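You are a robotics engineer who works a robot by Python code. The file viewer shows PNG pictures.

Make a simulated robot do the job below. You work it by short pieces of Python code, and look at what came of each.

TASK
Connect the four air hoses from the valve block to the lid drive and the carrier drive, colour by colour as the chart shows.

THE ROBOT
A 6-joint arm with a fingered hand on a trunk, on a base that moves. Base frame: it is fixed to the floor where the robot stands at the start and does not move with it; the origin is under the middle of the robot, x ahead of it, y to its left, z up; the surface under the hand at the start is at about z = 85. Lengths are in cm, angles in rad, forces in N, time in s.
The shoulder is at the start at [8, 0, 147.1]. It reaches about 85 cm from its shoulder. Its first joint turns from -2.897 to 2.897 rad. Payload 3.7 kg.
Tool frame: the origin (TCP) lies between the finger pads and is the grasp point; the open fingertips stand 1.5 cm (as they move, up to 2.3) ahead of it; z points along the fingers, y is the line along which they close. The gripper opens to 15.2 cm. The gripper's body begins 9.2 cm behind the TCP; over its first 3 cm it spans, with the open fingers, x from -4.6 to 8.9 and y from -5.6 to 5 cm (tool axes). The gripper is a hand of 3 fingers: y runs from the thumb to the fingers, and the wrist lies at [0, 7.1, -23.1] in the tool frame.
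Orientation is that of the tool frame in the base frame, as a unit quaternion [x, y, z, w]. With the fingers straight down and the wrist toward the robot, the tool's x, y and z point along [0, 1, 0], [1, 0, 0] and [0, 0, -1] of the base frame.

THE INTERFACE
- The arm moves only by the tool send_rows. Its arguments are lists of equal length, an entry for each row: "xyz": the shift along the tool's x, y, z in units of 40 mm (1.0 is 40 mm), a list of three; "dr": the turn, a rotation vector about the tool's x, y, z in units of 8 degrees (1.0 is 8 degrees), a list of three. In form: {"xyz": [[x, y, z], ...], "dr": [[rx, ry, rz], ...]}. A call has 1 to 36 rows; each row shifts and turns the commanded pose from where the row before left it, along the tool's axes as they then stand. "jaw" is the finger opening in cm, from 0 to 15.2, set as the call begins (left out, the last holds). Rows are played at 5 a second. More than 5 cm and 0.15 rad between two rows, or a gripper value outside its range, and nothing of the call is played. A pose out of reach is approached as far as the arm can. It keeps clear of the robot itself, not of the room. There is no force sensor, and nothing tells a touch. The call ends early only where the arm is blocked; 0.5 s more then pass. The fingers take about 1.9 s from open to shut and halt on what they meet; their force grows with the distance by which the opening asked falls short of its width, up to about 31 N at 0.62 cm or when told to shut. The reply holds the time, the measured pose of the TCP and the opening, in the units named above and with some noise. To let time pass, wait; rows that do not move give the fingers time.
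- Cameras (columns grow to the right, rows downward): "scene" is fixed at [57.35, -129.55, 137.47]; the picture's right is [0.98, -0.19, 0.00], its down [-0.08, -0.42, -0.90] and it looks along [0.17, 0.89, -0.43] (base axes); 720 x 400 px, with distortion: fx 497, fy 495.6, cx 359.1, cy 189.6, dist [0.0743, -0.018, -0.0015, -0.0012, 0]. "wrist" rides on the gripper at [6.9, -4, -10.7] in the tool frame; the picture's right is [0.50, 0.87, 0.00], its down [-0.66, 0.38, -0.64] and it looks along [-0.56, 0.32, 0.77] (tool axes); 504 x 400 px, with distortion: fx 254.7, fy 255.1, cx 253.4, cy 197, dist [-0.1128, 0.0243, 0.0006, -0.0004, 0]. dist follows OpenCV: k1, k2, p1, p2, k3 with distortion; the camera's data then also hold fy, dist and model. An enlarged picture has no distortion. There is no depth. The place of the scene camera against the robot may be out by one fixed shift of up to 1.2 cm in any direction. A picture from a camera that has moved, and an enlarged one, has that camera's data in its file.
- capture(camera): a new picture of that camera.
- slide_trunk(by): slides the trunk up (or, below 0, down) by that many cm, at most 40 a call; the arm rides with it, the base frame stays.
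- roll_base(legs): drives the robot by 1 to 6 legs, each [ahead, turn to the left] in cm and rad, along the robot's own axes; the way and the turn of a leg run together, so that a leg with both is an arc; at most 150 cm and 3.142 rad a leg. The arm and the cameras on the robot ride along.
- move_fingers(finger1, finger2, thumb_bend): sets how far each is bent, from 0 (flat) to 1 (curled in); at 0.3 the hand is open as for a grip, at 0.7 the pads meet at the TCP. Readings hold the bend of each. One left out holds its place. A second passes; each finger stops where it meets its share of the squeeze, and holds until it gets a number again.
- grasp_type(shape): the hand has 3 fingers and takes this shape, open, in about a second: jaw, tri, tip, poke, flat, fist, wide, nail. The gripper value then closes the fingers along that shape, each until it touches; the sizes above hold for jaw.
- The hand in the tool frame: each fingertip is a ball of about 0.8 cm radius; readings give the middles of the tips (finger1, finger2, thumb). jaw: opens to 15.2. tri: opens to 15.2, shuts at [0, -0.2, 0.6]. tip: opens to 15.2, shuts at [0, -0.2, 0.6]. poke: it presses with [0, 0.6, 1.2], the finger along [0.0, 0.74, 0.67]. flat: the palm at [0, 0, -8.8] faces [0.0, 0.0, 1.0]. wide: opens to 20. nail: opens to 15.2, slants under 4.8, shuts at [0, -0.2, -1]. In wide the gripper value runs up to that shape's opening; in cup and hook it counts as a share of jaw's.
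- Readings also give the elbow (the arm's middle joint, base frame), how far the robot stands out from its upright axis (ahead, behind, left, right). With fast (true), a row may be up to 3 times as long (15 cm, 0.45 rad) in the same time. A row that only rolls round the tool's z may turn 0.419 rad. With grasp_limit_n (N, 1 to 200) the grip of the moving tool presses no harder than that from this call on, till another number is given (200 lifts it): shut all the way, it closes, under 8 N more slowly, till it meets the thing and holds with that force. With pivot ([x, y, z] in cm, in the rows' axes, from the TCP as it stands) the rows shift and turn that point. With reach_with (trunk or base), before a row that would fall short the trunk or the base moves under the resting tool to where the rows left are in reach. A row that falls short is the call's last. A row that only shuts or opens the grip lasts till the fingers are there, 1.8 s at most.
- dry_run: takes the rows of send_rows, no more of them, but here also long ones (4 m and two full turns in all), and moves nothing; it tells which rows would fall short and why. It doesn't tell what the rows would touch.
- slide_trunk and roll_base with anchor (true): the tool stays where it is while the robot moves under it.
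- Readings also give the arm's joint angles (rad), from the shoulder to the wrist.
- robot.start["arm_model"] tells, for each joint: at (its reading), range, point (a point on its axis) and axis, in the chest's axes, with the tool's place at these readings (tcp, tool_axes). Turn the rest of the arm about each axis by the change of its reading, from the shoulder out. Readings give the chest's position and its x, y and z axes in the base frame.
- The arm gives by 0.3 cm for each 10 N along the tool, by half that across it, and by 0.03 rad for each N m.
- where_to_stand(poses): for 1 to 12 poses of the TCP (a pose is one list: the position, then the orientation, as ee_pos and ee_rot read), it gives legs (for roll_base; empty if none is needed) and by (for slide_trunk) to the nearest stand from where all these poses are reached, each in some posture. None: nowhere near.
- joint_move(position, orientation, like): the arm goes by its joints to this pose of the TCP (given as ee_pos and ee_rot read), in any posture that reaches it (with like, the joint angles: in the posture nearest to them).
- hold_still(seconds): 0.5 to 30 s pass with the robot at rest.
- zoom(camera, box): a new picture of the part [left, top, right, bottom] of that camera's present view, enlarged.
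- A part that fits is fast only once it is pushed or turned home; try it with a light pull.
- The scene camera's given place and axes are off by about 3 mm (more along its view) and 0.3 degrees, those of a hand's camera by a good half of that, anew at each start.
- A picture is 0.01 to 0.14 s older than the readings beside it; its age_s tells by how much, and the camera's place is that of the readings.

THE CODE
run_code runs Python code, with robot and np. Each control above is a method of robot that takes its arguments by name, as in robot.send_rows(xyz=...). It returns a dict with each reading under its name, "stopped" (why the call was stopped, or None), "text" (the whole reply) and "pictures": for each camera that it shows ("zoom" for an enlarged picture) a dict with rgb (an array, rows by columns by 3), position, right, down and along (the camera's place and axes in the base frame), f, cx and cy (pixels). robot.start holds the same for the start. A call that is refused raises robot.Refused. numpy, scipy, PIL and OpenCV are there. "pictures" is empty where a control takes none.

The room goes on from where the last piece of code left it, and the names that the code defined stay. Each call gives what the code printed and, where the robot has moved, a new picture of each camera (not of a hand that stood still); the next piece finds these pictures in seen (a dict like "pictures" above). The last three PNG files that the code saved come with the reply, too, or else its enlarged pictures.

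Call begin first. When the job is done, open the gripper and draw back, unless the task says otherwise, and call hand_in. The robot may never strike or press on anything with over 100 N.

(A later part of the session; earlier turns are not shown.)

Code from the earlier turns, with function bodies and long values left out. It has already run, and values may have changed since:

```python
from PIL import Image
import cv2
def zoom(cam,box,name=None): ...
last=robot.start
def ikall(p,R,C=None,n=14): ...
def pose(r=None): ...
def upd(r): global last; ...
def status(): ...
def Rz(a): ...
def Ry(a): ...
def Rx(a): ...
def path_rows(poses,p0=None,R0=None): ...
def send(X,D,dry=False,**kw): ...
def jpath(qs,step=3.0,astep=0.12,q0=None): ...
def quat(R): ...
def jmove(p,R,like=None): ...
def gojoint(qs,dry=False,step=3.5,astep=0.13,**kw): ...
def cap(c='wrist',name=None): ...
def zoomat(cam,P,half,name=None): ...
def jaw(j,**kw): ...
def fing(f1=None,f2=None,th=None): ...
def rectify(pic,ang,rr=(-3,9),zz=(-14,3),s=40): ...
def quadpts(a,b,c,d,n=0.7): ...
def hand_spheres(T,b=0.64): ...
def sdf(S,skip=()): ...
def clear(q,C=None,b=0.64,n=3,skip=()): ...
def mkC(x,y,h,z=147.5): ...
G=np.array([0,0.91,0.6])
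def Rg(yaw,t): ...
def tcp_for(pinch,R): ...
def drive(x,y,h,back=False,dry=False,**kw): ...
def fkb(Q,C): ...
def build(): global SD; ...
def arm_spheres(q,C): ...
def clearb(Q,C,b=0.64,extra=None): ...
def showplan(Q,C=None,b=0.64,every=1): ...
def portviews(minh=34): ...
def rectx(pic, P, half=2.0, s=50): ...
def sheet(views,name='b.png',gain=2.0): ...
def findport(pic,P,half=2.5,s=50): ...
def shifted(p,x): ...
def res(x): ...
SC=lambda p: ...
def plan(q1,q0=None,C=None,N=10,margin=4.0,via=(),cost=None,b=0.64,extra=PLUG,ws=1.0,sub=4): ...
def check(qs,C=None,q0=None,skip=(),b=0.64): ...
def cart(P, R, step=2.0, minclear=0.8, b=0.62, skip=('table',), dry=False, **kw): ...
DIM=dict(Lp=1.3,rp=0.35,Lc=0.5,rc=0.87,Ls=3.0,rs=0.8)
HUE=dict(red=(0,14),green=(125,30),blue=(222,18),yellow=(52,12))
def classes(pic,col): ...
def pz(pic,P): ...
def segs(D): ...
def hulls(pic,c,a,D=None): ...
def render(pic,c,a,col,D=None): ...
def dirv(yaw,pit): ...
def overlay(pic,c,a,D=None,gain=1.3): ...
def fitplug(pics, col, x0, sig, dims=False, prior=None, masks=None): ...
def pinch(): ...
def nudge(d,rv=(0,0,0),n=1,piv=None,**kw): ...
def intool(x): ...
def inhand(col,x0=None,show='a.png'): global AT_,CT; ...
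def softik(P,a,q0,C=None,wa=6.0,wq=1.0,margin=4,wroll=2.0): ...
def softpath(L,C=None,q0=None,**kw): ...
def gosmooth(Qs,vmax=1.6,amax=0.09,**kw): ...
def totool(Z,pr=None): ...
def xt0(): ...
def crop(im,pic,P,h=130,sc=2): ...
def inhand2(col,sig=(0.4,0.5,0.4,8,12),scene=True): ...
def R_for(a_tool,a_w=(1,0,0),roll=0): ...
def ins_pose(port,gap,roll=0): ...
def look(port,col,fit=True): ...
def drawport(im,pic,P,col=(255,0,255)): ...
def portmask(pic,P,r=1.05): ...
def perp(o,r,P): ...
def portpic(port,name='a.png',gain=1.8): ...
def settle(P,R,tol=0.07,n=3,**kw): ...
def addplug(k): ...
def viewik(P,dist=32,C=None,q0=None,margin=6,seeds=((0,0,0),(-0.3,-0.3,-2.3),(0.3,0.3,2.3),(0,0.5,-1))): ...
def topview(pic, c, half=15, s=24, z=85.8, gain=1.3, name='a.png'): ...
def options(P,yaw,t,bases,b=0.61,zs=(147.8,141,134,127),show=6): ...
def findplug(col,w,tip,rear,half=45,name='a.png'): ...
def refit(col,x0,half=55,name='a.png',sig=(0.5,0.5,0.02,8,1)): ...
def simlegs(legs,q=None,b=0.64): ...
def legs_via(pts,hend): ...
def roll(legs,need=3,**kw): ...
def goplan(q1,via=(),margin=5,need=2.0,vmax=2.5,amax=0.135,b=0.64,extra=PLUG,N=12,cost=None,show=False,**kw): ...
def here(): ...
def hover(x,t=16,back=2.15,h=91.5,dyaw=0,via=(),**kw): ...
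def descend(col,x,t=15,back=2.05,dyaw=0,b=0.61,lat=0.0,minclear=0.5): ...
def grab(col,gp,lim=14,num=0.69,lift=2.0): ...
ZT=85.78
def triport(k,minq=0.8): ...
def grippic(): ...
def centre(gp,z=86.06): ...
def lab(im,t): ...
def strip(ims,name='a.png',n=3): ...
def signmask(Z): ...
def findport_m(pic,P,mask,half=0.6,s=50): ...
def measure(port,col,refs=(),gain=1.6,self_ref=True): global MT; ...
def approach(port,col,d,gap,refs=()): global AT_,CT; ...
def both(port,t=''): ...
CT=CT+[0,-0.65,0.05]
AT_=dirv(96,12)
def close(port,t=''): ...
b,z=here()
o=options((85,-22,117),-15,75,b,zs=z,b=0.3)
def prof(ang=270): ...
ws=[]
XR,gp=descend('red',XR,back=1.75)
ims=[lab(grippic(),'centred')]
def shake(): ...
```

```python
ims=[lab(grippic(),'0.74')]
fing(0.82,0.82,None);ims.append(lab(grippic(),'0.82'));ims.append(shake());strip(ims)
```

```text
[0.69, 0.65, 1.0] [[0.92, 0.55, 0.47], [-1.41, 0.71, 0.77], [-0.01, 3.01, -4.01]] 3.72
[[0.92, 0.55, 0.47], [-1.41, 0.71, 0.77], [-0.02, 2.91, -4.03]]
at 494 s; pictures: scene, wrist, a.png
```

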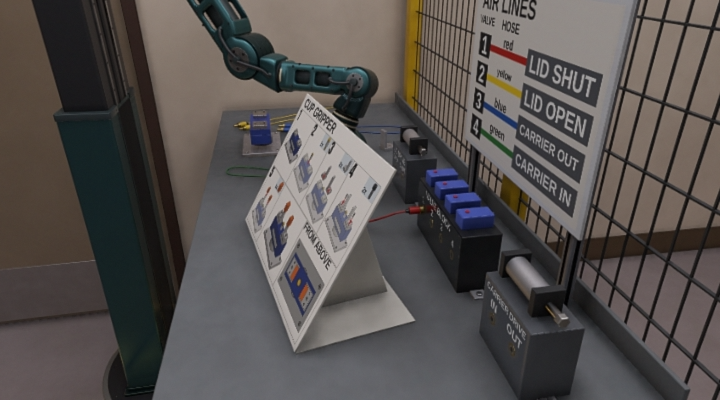

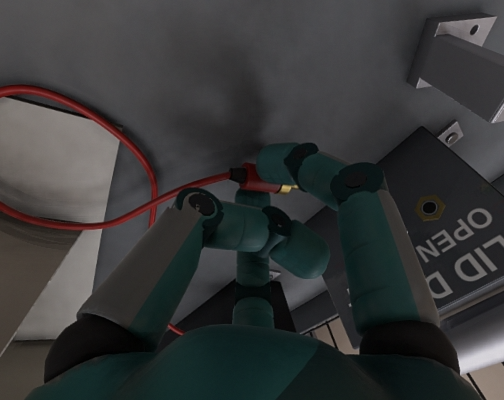

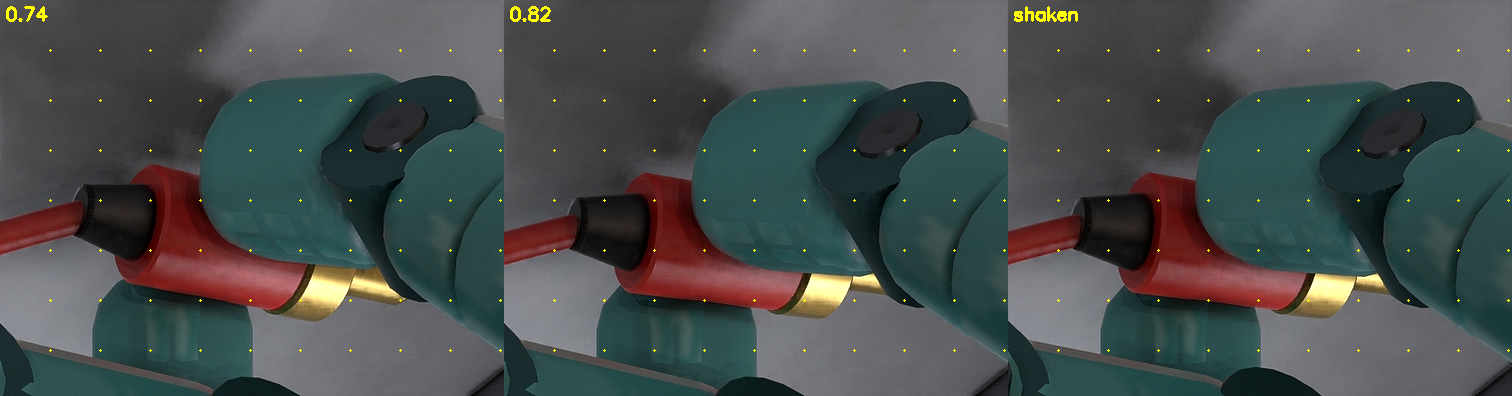

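```python
status()
import inspect
grippic()
```

```text
p [ 75.31 -27.94  88.3 ] z [ 0.26  0.04 -0.97] x [-0.16  0.99  0.  ] open 3.66 q [ 0.53  0.46  0.    1.1  -0.29 -1.89 -0.75] base [30.18, -4.63, -0.007] chest z 145.11
at 494 s; pictures: 750_zoom.png
```

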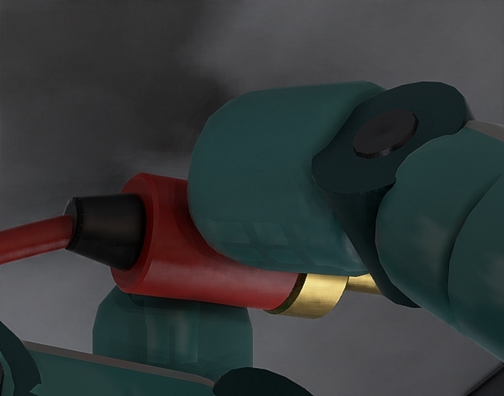

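```python
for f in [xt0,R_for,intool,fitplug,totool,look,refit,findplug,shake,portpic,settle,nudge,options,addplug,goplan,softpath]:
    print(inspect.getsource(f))
print(DIM, CT, AT_)
CT=np.array([-0.1,2.1,1.35]);AT_=dirv(82,14)
x,Zs=inhand2('red',scene=False)
```

```text
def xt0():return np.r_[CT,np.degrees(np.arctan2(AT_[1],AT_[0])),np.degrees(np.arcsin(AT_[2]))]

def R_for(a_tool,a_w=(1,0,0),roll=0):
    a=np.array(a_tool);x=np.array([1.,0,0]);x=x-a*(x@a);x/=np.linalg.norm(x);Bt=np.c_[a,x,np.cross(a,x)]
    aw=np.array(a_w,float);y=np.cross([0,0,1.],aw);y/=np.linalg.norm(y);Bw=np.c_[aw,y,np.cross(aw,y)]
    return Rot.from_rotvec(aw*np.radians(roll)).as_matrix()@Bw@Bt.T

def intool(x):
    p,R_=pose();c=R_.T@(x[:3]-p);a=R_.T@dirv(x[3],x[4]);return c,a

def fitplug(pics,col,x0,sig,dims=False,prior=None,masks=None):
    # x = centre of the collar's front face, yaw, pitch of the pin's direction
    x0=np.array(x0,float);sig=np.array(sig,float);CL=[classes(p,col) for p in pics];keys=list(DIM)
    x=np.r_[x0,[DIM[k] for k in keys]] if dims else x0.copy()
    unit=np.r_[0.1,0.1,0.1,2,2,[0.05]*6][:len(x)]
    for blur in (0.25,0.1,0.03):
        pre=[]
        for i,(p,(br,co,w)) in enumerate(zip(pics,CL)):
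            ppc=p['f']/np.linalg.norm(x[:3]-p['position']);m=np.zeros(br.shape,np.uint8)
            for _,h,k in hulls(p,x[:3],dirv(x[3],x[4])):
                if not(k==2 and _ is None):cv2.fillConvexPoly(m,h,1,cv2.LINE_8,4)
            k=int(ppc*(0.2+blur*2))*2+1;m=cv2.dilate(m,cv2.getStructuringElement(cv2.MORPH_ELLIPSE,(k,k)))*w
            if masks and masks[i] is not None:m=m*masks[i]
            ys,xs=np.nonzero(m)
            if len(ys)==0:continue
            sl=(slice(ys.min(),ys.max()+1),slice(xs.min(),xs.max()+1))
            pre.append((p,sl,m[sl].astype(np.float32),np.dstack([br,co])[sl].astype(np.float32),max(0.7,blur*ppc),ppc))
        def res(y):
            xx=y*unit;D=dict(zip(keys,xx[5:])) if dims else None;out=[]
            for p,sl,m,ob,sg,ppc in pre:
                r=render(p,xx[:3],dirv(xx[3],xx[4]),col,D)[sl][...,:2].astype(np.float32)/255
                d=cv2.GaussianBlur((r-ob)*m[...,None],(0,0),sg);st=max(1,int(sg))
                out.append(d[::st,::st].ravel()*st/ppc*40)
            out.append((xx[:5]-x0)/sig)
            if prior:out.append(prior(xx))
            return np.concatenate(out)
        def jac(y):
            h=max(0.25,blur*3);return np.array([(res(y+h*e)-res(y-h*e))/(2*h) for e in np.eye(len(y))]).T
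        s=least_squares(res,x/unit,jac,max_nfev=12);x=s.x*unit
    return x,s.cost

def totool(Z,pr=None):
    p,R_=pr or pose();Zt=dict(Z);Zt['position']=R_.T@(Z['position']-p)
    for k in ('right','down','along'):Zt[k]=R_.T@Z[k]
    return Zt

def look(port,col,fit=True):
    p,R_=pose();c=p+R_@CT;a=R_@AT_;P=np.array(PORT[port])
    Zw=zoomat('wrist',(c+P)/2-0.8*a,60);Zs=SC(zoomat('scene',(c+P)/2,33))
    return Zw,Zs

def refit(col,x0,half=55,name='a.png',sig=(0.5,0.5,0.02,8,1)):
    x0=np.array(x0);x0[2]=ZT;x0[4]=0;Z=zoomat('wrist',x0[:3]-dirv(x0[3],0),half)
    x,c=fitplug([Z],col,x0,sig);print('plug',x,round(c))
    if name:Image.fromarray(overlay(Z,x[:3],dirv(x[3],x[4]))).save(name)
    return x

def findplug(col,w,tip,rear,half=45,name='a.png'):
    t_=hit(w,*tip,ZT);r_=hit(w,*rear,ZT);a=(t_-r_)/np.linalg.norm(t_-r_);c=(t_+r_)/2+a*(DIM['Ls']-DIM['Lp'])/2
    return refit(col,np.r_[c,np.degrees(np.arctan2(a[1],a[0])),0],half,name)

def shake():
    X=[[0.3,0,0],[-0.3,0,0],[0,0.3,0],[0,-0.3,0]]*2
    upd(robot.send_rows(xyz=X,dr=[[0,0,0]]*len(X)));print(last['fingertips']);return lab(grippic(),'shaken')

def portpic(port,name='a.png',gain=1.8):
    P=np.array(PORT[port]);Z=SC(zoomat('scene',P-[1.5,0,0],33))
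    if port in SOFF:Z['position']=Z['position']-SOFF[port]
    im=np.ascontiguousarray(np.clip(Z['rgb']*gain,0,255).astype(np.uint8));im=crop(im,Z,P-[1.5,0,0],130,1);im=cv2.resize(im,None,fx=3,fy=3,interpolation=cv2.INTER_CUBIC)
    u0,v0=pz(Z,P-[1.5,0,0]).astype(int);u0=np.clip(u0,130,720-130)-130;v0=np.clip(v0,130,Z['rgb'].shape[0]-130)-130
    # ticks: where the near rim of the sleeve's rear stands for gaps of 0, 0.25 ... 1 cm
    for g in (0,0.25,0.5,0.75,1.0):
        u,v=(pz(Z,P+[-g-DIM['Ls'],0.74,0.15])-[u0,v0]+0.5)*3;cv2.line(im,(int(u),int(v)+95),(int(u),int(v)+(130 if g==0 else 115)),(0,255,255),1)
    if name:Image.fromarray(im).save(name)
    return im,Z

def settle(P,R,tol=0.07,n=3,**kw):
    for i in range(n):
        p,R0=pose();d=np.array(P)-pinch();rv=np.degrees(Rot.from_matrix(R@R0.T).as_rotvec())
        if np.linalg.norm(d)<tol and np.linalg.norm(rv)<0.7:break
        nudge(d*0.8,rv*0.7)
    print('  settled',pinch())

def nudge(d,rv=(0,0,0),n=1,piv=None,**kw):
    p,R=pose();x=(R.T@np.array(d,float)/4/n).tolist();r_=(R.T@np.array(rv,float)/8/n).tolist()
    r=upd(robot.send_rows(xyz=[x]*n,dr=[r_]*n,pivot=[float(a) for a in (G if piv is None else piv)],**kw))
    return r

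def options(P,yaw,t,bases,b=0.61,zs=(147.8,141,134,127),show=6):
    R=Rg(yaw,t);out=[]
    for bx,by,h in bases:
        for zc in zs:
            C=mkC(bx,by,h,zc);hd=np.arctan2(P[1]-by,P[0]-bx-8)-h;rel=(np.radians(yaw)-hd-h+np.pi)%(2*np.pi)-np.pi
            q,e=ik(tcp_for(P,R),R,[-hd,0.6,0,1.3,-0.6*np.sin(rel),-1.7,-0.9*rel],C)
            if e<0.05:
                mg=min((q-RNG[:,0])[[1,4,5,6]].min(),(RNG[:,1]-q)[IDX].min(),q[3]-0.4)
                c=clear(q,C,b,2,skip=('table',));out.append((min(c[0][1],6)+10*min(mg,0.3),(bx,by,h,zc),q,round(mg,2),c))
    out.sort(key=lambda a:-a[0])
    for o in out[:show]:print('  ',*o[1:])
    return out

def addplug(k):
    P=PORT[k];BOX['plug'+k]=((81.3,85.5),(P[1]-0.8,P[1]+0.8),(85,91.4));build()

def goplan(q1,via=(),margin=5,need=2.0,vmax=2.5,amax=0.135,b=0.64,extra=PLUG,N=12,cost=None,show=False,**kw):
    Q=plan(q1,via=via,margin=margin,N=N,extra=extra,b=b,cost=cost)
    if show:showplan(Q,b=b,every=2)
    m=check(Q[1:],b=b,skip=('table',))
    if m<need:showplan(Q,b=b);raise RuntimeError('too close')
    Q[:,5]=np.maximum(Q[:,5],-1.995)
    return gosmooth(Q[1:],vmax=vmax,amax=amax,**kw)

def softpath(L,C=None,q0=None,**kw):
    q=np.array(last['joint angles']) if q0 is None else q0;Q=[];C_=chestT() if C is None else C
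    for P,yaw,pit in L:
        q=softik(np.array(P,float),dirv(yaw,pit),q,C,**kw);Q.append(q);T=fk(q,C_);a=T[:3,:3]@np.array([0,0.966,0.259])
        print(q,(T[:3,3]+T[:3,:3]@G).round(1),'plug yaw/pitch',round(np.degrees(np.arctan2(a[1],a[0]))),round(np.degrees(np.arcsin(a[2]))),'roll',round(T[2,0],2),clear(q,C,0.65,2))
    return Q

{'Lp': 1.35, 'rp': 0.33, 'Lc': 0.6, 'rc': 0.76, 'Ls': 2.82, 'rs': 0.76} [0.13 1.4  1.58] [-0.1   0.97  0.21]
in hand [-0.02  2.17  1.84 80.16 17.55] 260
at 494 s; pictures: a.png
```

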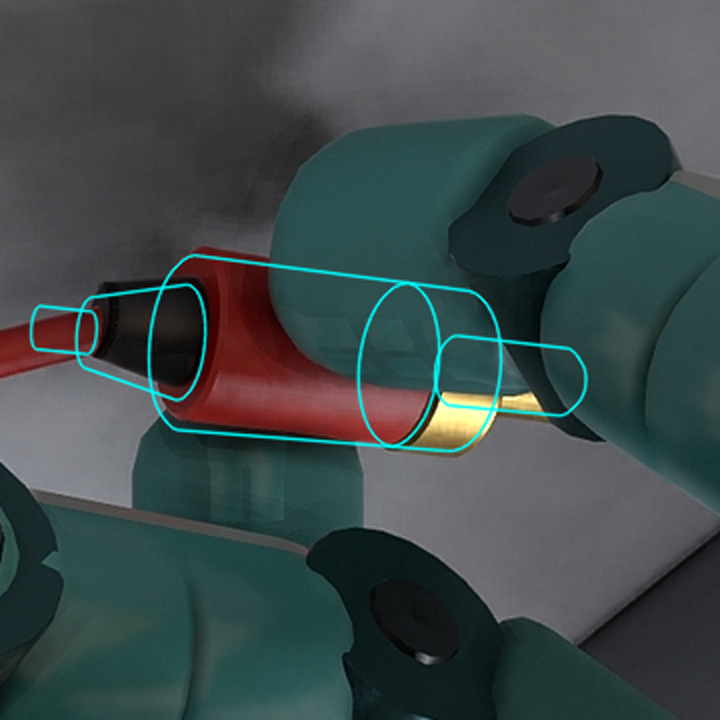

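```python
p=pinch();print(p, last['bend'])
nudge((0,0,86.2-p[2]),n=3);print(pinch(),last['fingertips'])
i1=lab(grippic(),'down')
fing(0.64,0.64,None);i2=lab(grippic(),'0.64')
fing(0.61,0.61,None);i3=lab(grippic(),'0.61')
pp,R_=pose();c=pp+R_@np.array([0,2.3,1.4]);a=R_@dirv(82,14)
x=refit('red',np.r_[c,np.degrees(np.arctan2(a[1],a[0])),0],60,'b.png')
Image.fromarray(np.hstack([i1,i2,i3])).save('a.png')
```

```text
[ 76.33 -27.77  87.96] [0.69, 0.65, 1.0]
[ 76.34 -27.73  86.2 ] [[0.92, 0.55, 0.47], [-1.41, 0.71, 0.77], [-0.02, 2.91, -4.03]]
[0.64, 0.66, 1.0] [[1.72, 0.99, 0.47], [-1.17, 0.66, 0.81], [0.01, 2.92, -4.04]] 3.66
[0.61, 0.61, 1.0] [[2.24, 1.33, 0.52], [-2.22, 1.32, 0.55], [0.01, 2.92, -4.04]] 3.91
plug [ 77.46 -27.22  85.57   4.47   0.37] 558
at 498 s; pictures: scene, wrist, b.png, a.png
```

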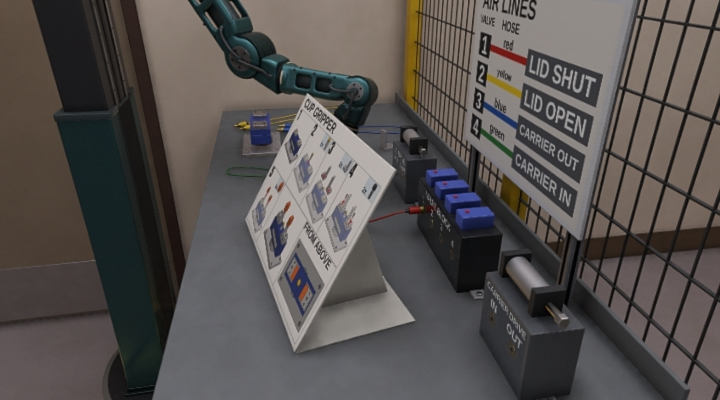

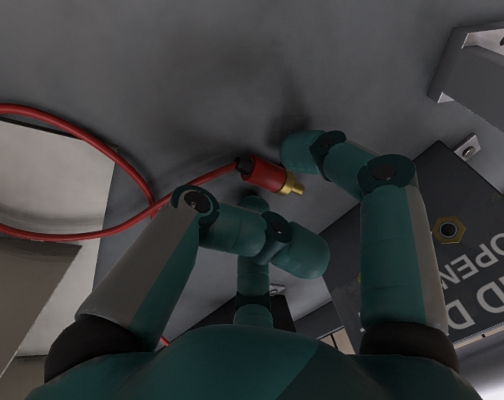

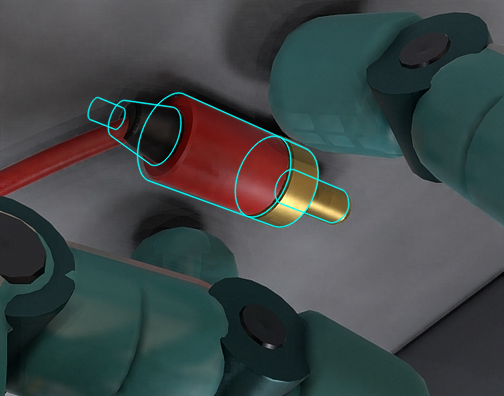

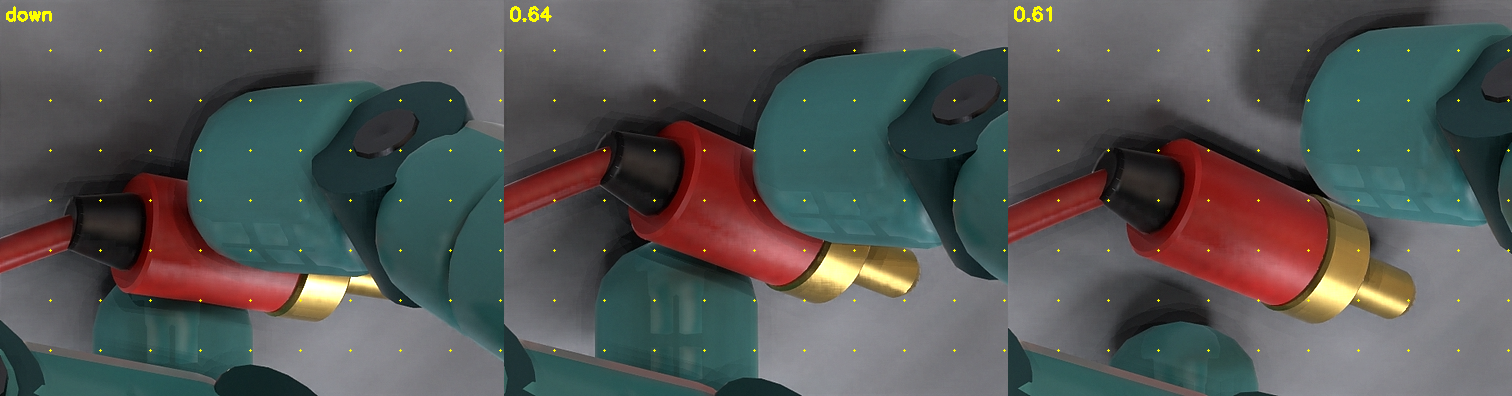

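```python
print(ZT,pinch())
Z=zoomat('wrist',x[:3]-dirv(x[3],0),60);ims=[]
for yw in (-12,-2,8):
    xx,c=fitplug([Z],'red',np.r_[x[0],x[1],ZT,yw,0],(0.5,0.5,0.003,8,0.2));print(xx,c)
    ims.append(overlay(Z,xx[:3],dirv(xx[3],xx[4])))
strip(ims)
```

```text
85.78 [ 76.28 -27.66  86.07]
[ 77.24 -27.12  85.77   3.97  -0.12] 607.7470001311541
[ 77.24 -27.12  85.77   3.98  -0.1 ] 619.084283074154
[ 77.24 -27.12  85.77   4.01  -0.1 ] 624.728202765245
at 498 s; pictures: a.png
```

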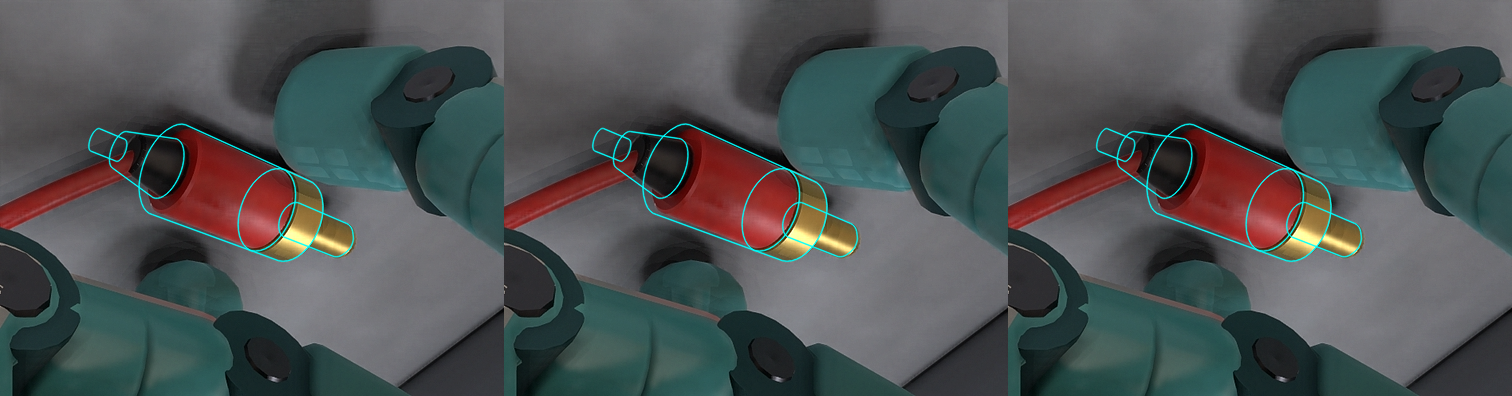

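```python
ims=[]
for yw,pt in ((-12,-17),(-2,-8),(12,15)):
    xx,c=fitplug([Z],'red',np.r_[x[0],x[1],ZT,yw,pt],(0.5,0.5,0.02,10,10));print(xx,c)
    ims.append(overlay(Z,xx[:3],dirv(xx[3],xx[4])))
strip(ims)
```

```text
[ 77.46 -27.23  85.57   4.41   0.59] 556.852305259826
[ 77.46 -27.23  85.56   4.5    0.6 ] 562.3524675813886
[ 77.47 -27.23  85.56   4.54   0.75] 561.8529955907135
at 498 s; pictures: a.png
```

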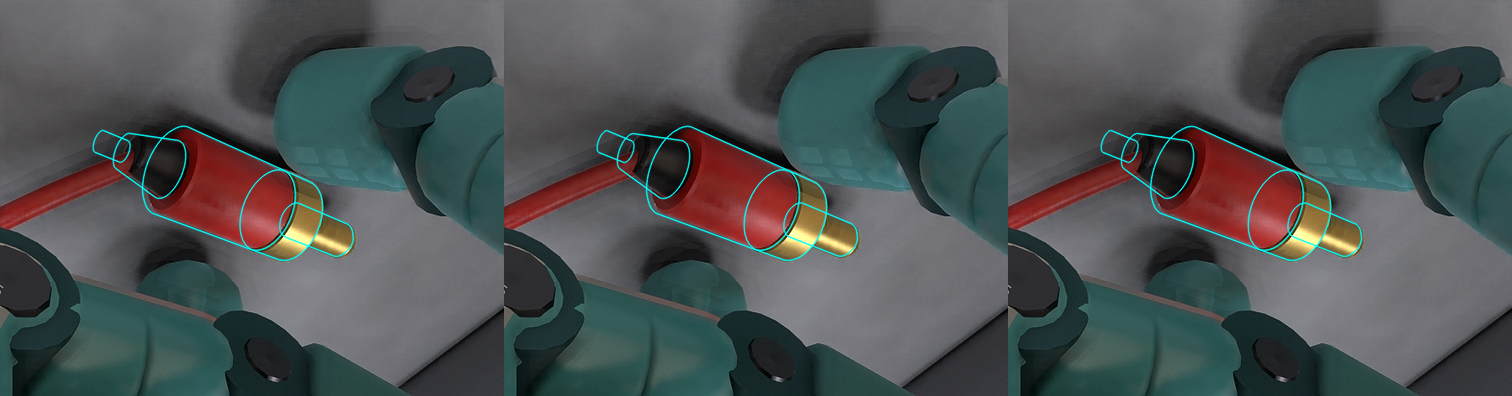

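```python
Z=zoomat('wrist',x[:3]-dirv(x[3],0),45)
xx,c=fitplug([Z],'red',np.r_[77.24,-27.12,ZT,4,0],(0.5,0.5,0.001,10,0.1),dims=True);print(xx,c)
D0=dict(DIM);DIM.update(dict(zip(list(DIM),xx[5:])))
im=overlay(Z,xx[:3],dirv(xx[3],xx[4]));DIM.update(D0)
Image.fromarray(cv2.resize(np.hstack([im,np.clip(Z['rgb']*1.6,0,255).astype(np.uint8)]),None,fx=1.5,fy=1.5,interpolation=cv2.INTER_CUBIC)).save('a.png')
```

```text
[ 77.26 -27.11  85.78   4.3    0.06   1.38   0.31   0.65   0.73   2.71   0.72] 389.6460066797039
at 498 s; pictures: a.png
```

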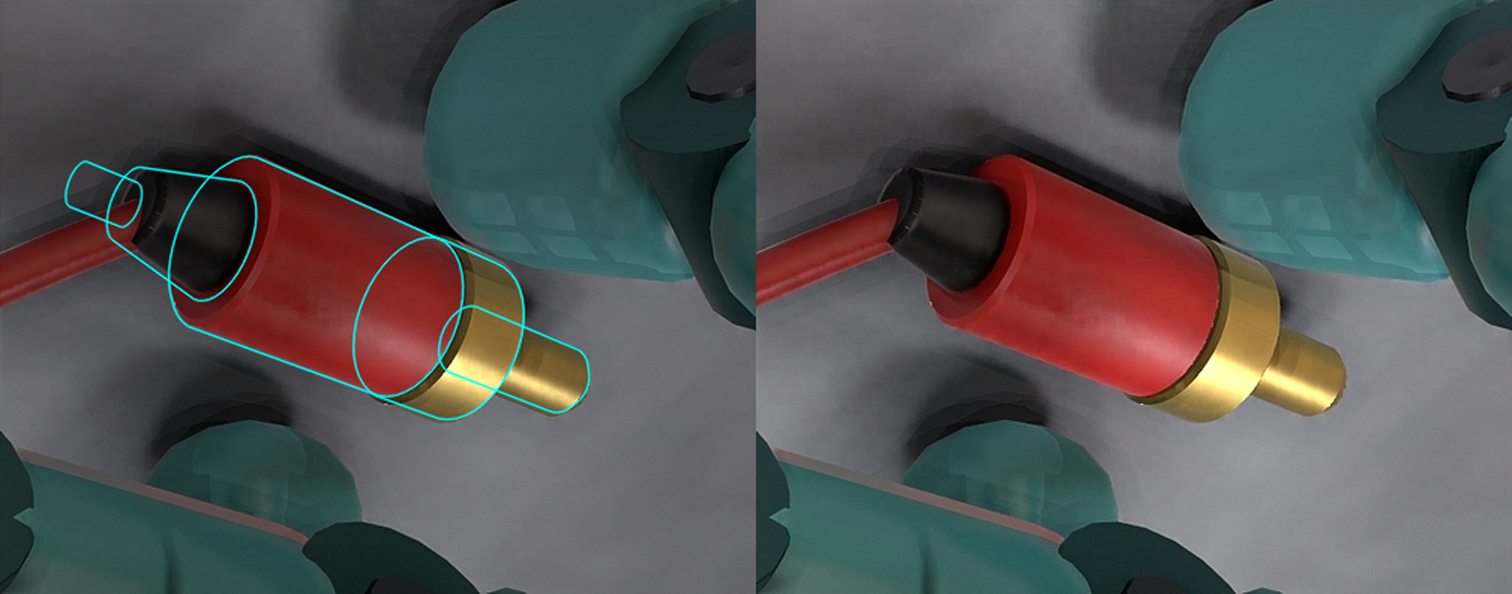

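```python
x=np.r_[77.3,-27.14,ZT,4.3,0];gp=x[:3]-1.7*dirv(x[3],0)
nudge((0,0,0.2));centre(gp,86.06);i1=lab(grippic(),'centred')
fing(0.74,0.74,None);i2=lab(grippic(),'0.74')
nudge((0,0,1.6),n=4);print(last['fingertips'],pinch());i3=lab(grippic(),'lifted')
strip([i1,i2,i3])
```

```text
[ 75.54 -27.24  86.21]
[0.64, 0.64, 1.0] [[1.7, 1.03, 0.64], [-1.78, 0.99, 0.63], [0.01, 2.92, -4.04]] 3.81
[0.65, 0.64, 1.0] [[1.58, 0.88, 0.6], [-1.78, 0.99, 0.63], [0.01, 2.92, -4.04]] 3.76
[0.65, 0.65, 1.0] [[1.58, 0.88, 0.6], [-1.47, 0.9, 0.56], [0.01, 2.92, -4.04]] 3.77
[0.66, 0.67, 1.0] [[1.32, 0.71, 0.73], [-1.2, 0.63, 0.66], [0.01, 2.92, -4.04]] 3.82
[[1.23, 0.7, 0.7], [-1.2, 0.63, 0.66], [0.01, 2.92, -4.04]] [ 75.72 -27.25  87.7 ]
at 504 s; pictures: scene, wrist, a.png
```

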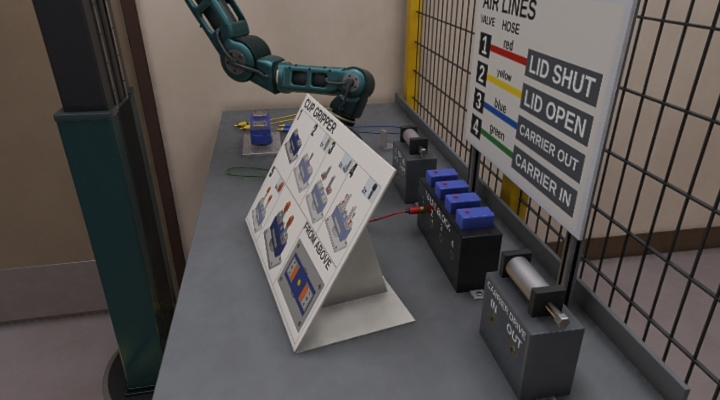

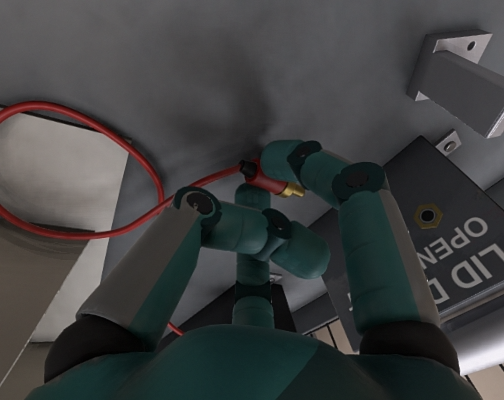

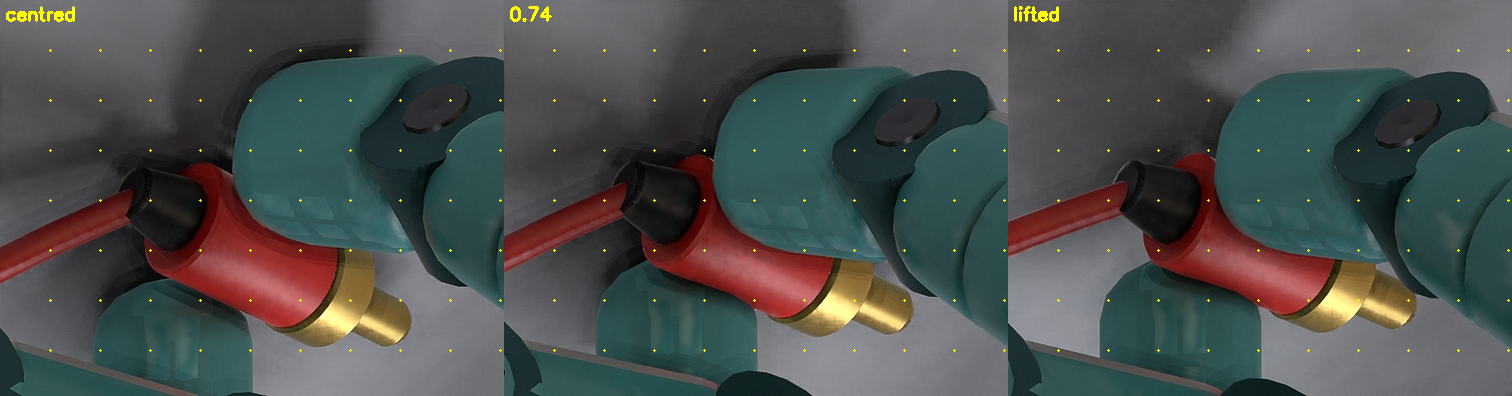

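```python
CT=np.array([0,2.6,1.55]);AT_=dirv(90,15)
x,Zs=inhand2('red',sig=(0.05,0.5,0.4,8,12),scene=False)
CT=x[:3];AT_=dirv(x[3],x[4])
p_,R_=ins_pose('ls',2.5);print(p_+R_@G, R_)
cart(p_+R_@G,R_,dry=True)
p_,R_=ins_pose('ls',-0.9);cart(p_+R_@G,R_,dry=True,b=0.66)
```

```text
in hand [-0.52  2.52  1.85 93.98 15.04] 491
[ 79.74 -28.18  91.43] [[-0.07  0.96  0.26]
 [ 1.    0.06  0.02]
 [ 0.    0.26 -0.97]]
cart: worst ('hand-lid', 4.1) ikerr 0.0 q [ 0.5   0.57  0.    1.05 -0.25 -1.97 -0.63]
cart: worst ('hand-lid', 1.0) ikerr 0.0 q [ 0.47  0.71  0.    0.79 -0.23 -1.86 -0.57]
at 504 s; pictures: a.png
```

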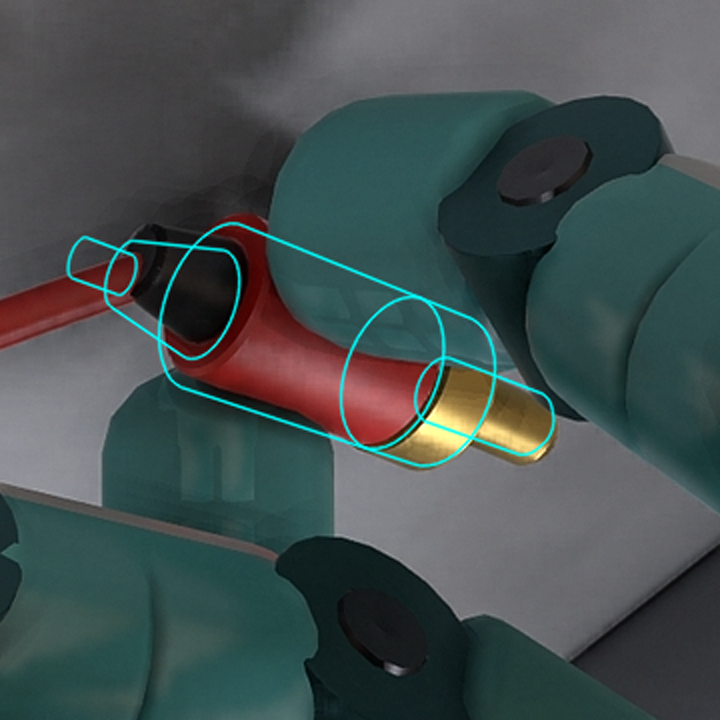

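```python
Zh=Zs[0];br,co,w=classes(Zh,'red')
vis=np.dstack([br,co,1-w]);Image.fromarray(np.hstack([(vis*255).astype(np.uint8),np.clip(Zh['rgb']*1.7,0,255).astype(np.uint8)])).resize((1512,600)).save('a.png')
Ztab=Z
print(Zh['rgb'].shape,Zh['f'],Zh['position'],Zh['along']); print(HUE)
```

```text
(396, 504, 3) 818.2 [  6.86  -4.16 -10.81] [-0.56  0.32  0.76]
{'red': (0, 14), 'green': (125, 30), 'blue': (222, 18), 'yellow': (52, 12)}
at 504 s; pictures: a.png
```

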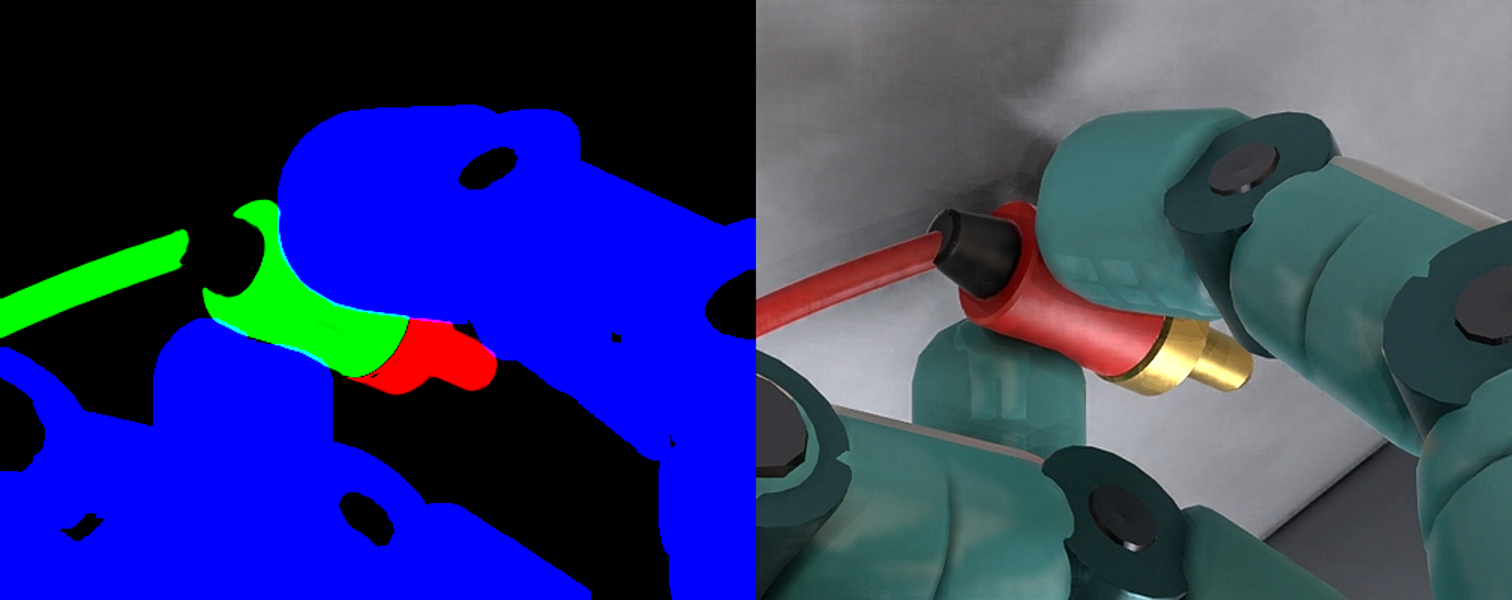

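```python
def segs(D):return [((D['Lp'],D['rp']-0.08),(D['Lp']-0.1,D['rp']),(0,D['rp']),1),((0,D['rc']),(-D['Lc'],D['rc']),1),((-D['Lc']-0.06,D['rs']),(-D['Ls']+0.05,D['rs']),(-D['Ls'],D['rs']-0.05),2),((-D['Ls'],0.48),(-D['Ls']-0.72,0.33),0)]
xx,c=fitplug([Ztab],'red',np.r_[77.24,-27.12,ZT,4,0],(0.5,0.5,0.001,10,0.1),dims=True);print(xx,c)
D1=dict(zip(list(DIM),xx[5:]));i1=overlay(Ztab,xx[:3],dirv(xx[3],xx[4]),D1)
xx,c=fitplug([Ztab],'red',np.r_[77.24,-27.12,ZT,4,0],(0.5,0.5,0.5,10,10));print('free',xx,c)
i2=overlay(Ztab,xx[:3],dirv(xx[3],xx[4]))
xh,c=fitplug([Zh],'red',np.r_[-0.2,2.4,1.5,93,15],(0.5,0.5,0.5,10,10));print('hand',xh,c)
i3=overlay(Zh,xh[:3],dirv(xh[3],xh[4]))
DIM.update(D1)
xh,c=fitplug([Zh],'red',np.r_[-0.2,2.4,1.5,93,15],(0.5,0.5,0.5,10,10));print('hand D1',xh,c)
i4=overlay(Zh,xh[:3],dirv(xh[3],xh[4]));DIM.update(D0)
strip([i1,i2,i3,i4],n=2)
```

```text
[ 77.27 -27.12  85.78   3.52   0.05   1.39   0.31   0.66   0.73   2.75   0.72] 189.1138682334037
free [ 77.86 -27.42  85.2    5.42   3.33] 194.52439934721062
hand [-0.66  2.66  2.05 95.41 11.49] 168.06668512623756
hand D1 [-0.25  2.29  1.36 96.87 14.  ] 173.1674347963116
at 504 s; pictures: a.png
```

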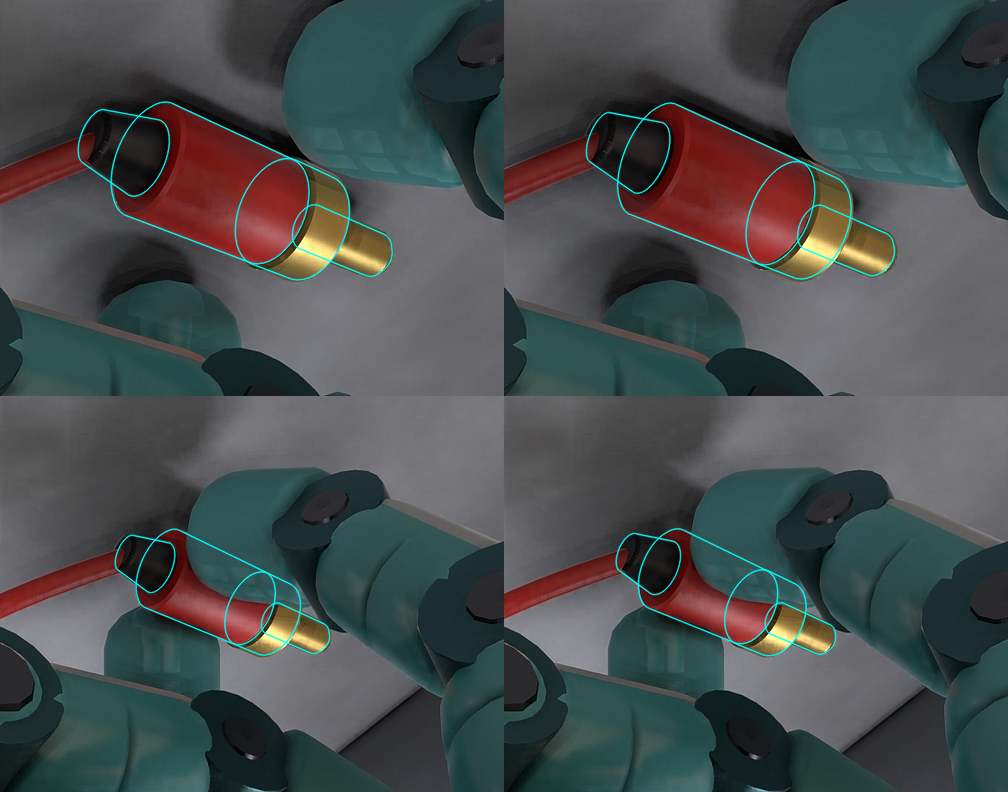

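```python
DIM.update(D1);CT=xh[:3].copy();AT_=dirv(xh[3],xh[4])
p_,R_=ins_pose('ls',3.5);P1=p_+R_@G;print(P1)
cart(P1,R_,step=1.2,b=0.66)
i1=lab(grippic(),'3.5');print(last['fingertips'])
x,Zs=inhand2('red',sig=(0.2,0.5,0.3,8,8),scene=False)
Image.fromarray(i1).save('b.png')
```

```text
[ 79.07 -28.5   91.04]
cart: worst ('arm-sign', 4.6) ikerr 0.0 q [ 0.51  0.57  0.    1.03 -0.28 -1.96 -0.69]
  pinch [ 78.95 -28.49  91.1 ] ang err [ 0.06 -0.02  0.22]
[[1.23, 0.7, 0.7], [-1.2, 0.63, 0.66], [0.01, 2.92, -4.04]]
in hand [-0.16  2.43  1.49 96.59 14.01] 169
at 505 s; pictures: scene, wrist, a.png, b.png
```

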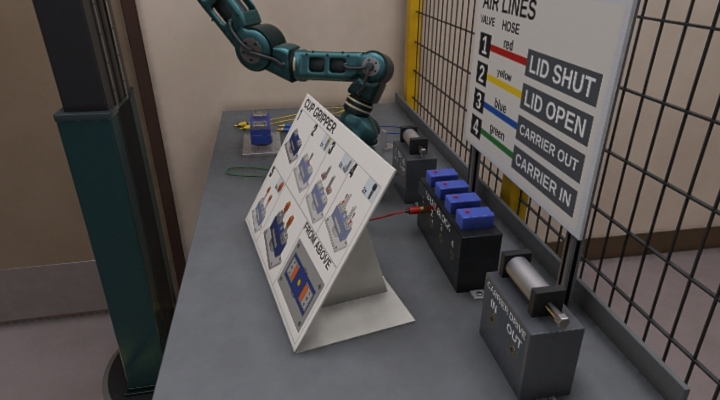

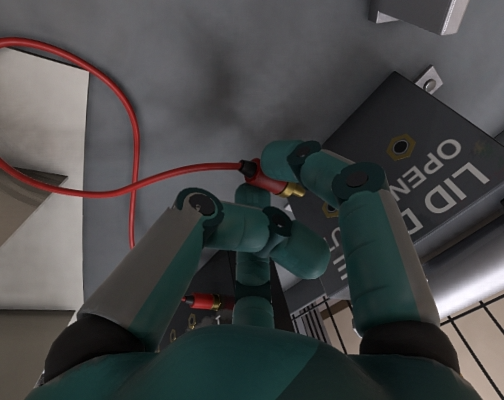

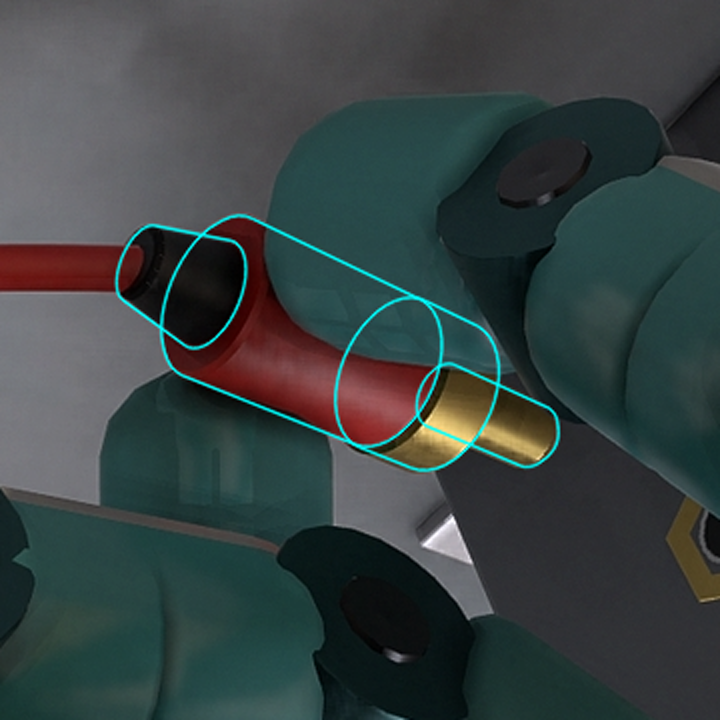

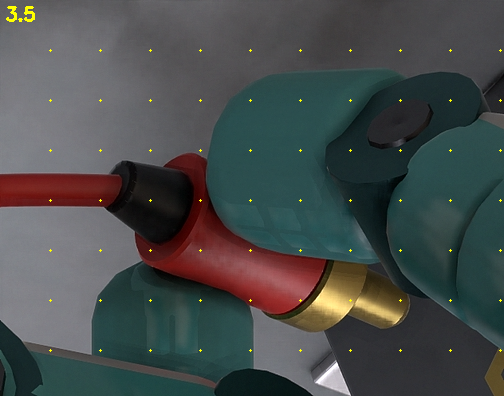

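```python
CT=(CT+x[:3])/2;AT_=dirv(x[3],x[4])
p_,R_=ins_pose('ls',0.8);P1=p_+R_@G
cart(P1,R_,step=1.0,b=0.66)
d,xf=measure('ls','red',refs=('lo',))
```

```text
cart: worst ('hand-lid', 2.2) ikerr 0.0 q [ 0.48  0.67  0.    0.84 -0.26 -1.88 -0.63]
  pinch [ 81.77 -28.54  90.96] ang err [ 0.06 -0.01 -0.05]
  ref lo [ 0.    0.05 -0.23] 0.95 0.65
  self [ 0.    0.1  -0.24] visible 0.43 q 0.96
cam off [ 0.01 -0.1   0.19] | yaw,pitch [0.62 0.63] 
TIP - PORT [-0.63  0.04 -0.01] collar - port [-2.01  0.02 -0.03] | in tool [-0.09  2.43  1.53] [-0.1   0.97  0.23] pinch [ 81.77 -28.54  90.96] j4 0.836
at 506 s; pictures: scene, wrist, a.png
```

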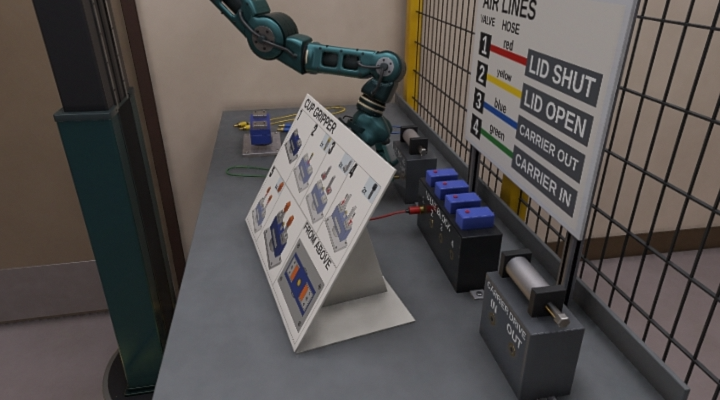

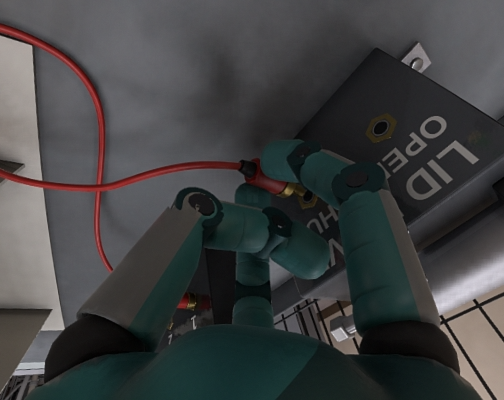

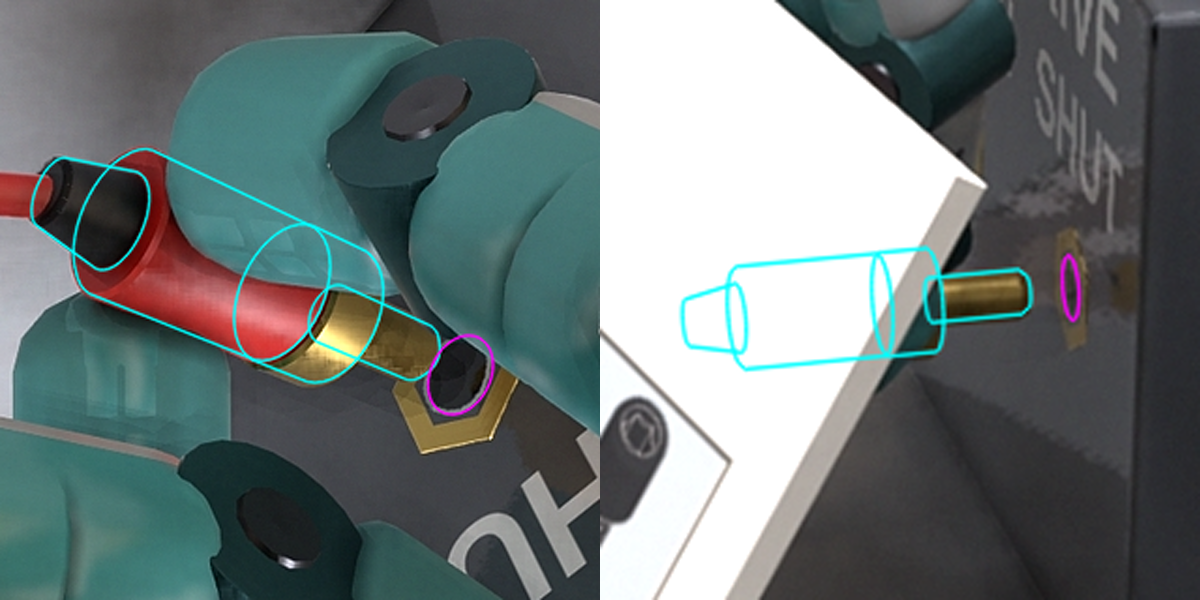

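```python
d,xf=approach('ls','red',d,0.18,refs=('lo',))
```

```text
ref lo [ 0.   -0.07 -0.25] 0.93 0.61
  self [ 0.    0.04 -0.24] visible 0.38 q 0.96
cam off [-0.01 -0.03  0.19] | yaw,pitch [1.14 1.02] 
TIP - PORT [-0.22 -0.03  0.07] collar - port [-1.61 -0.05  0.04] | in tool [-0.16  2.41  1.51] [-0.09  0.97  0.22] pinch [ 82.21 -28.61  91.01] j4 0.796
at 507 s; pictures: scene, wrist, a.png
```

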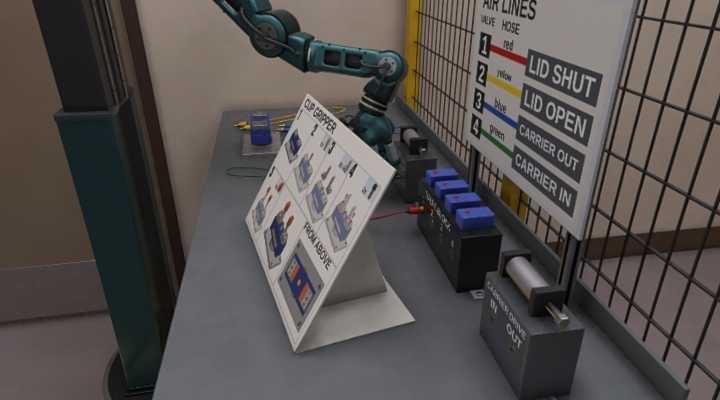

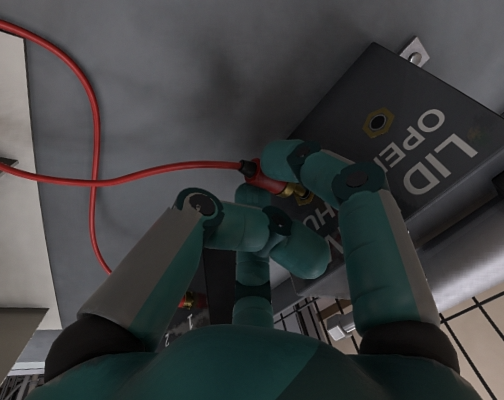

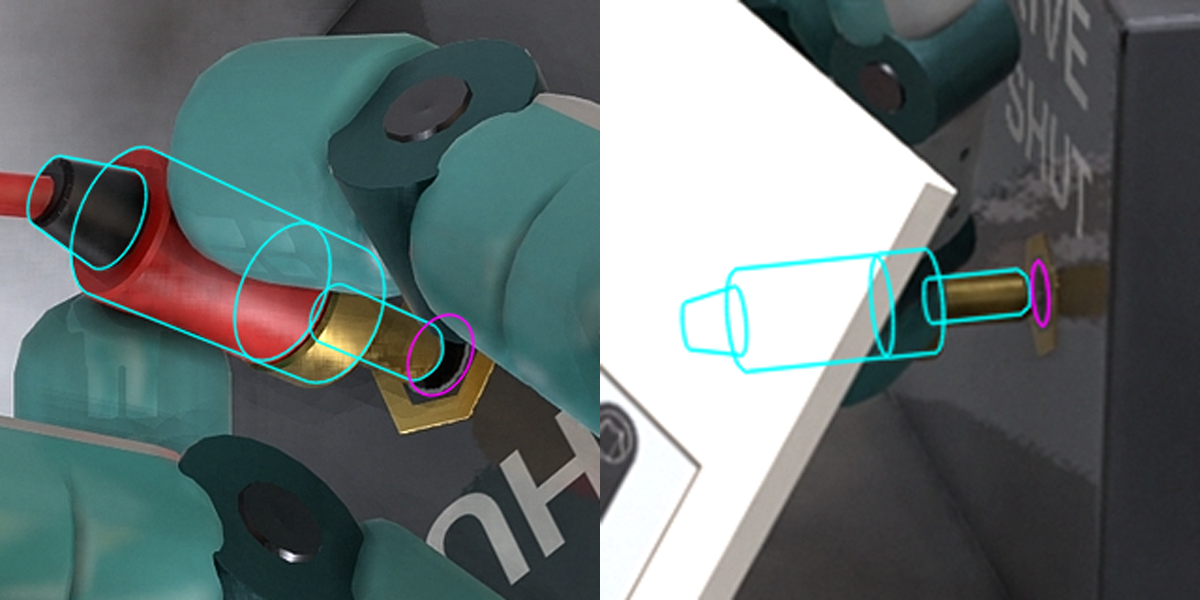

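```python
def duo(port,label):
    a=lab(grippic(),label);b,_=portpic(port,None);b=cv2.resize(b,(396,396),interpolation=cv2.INTER_AREA);return np.hstack([a,b])
ims=[]
nudge((0.6,0.03,-0.06),n=2);print(pinch(),last['fingertips']);ims.append(duo('ls','+0.6'))
nudge((0.55,0,0),n=2);print(pinch(),last['fingertips']);ims.append(duo('ls','+1.15'))
strip(ims,n=1)
```

```text
[ 82.58 -28.54  91.  ] [[1.23, 0.7, 0.7], [-1.2, 0.63, 0.66], [-0.01, 2.86, -4.02]]
[ 83.25 -28.65  91.01] [[1.23, 0.7, 0.7], [-1.2, 0.63, 0.66], [-0.04, 3.0, -4.0]]
at 509 s; pictures: scene, wrist, a.png
```

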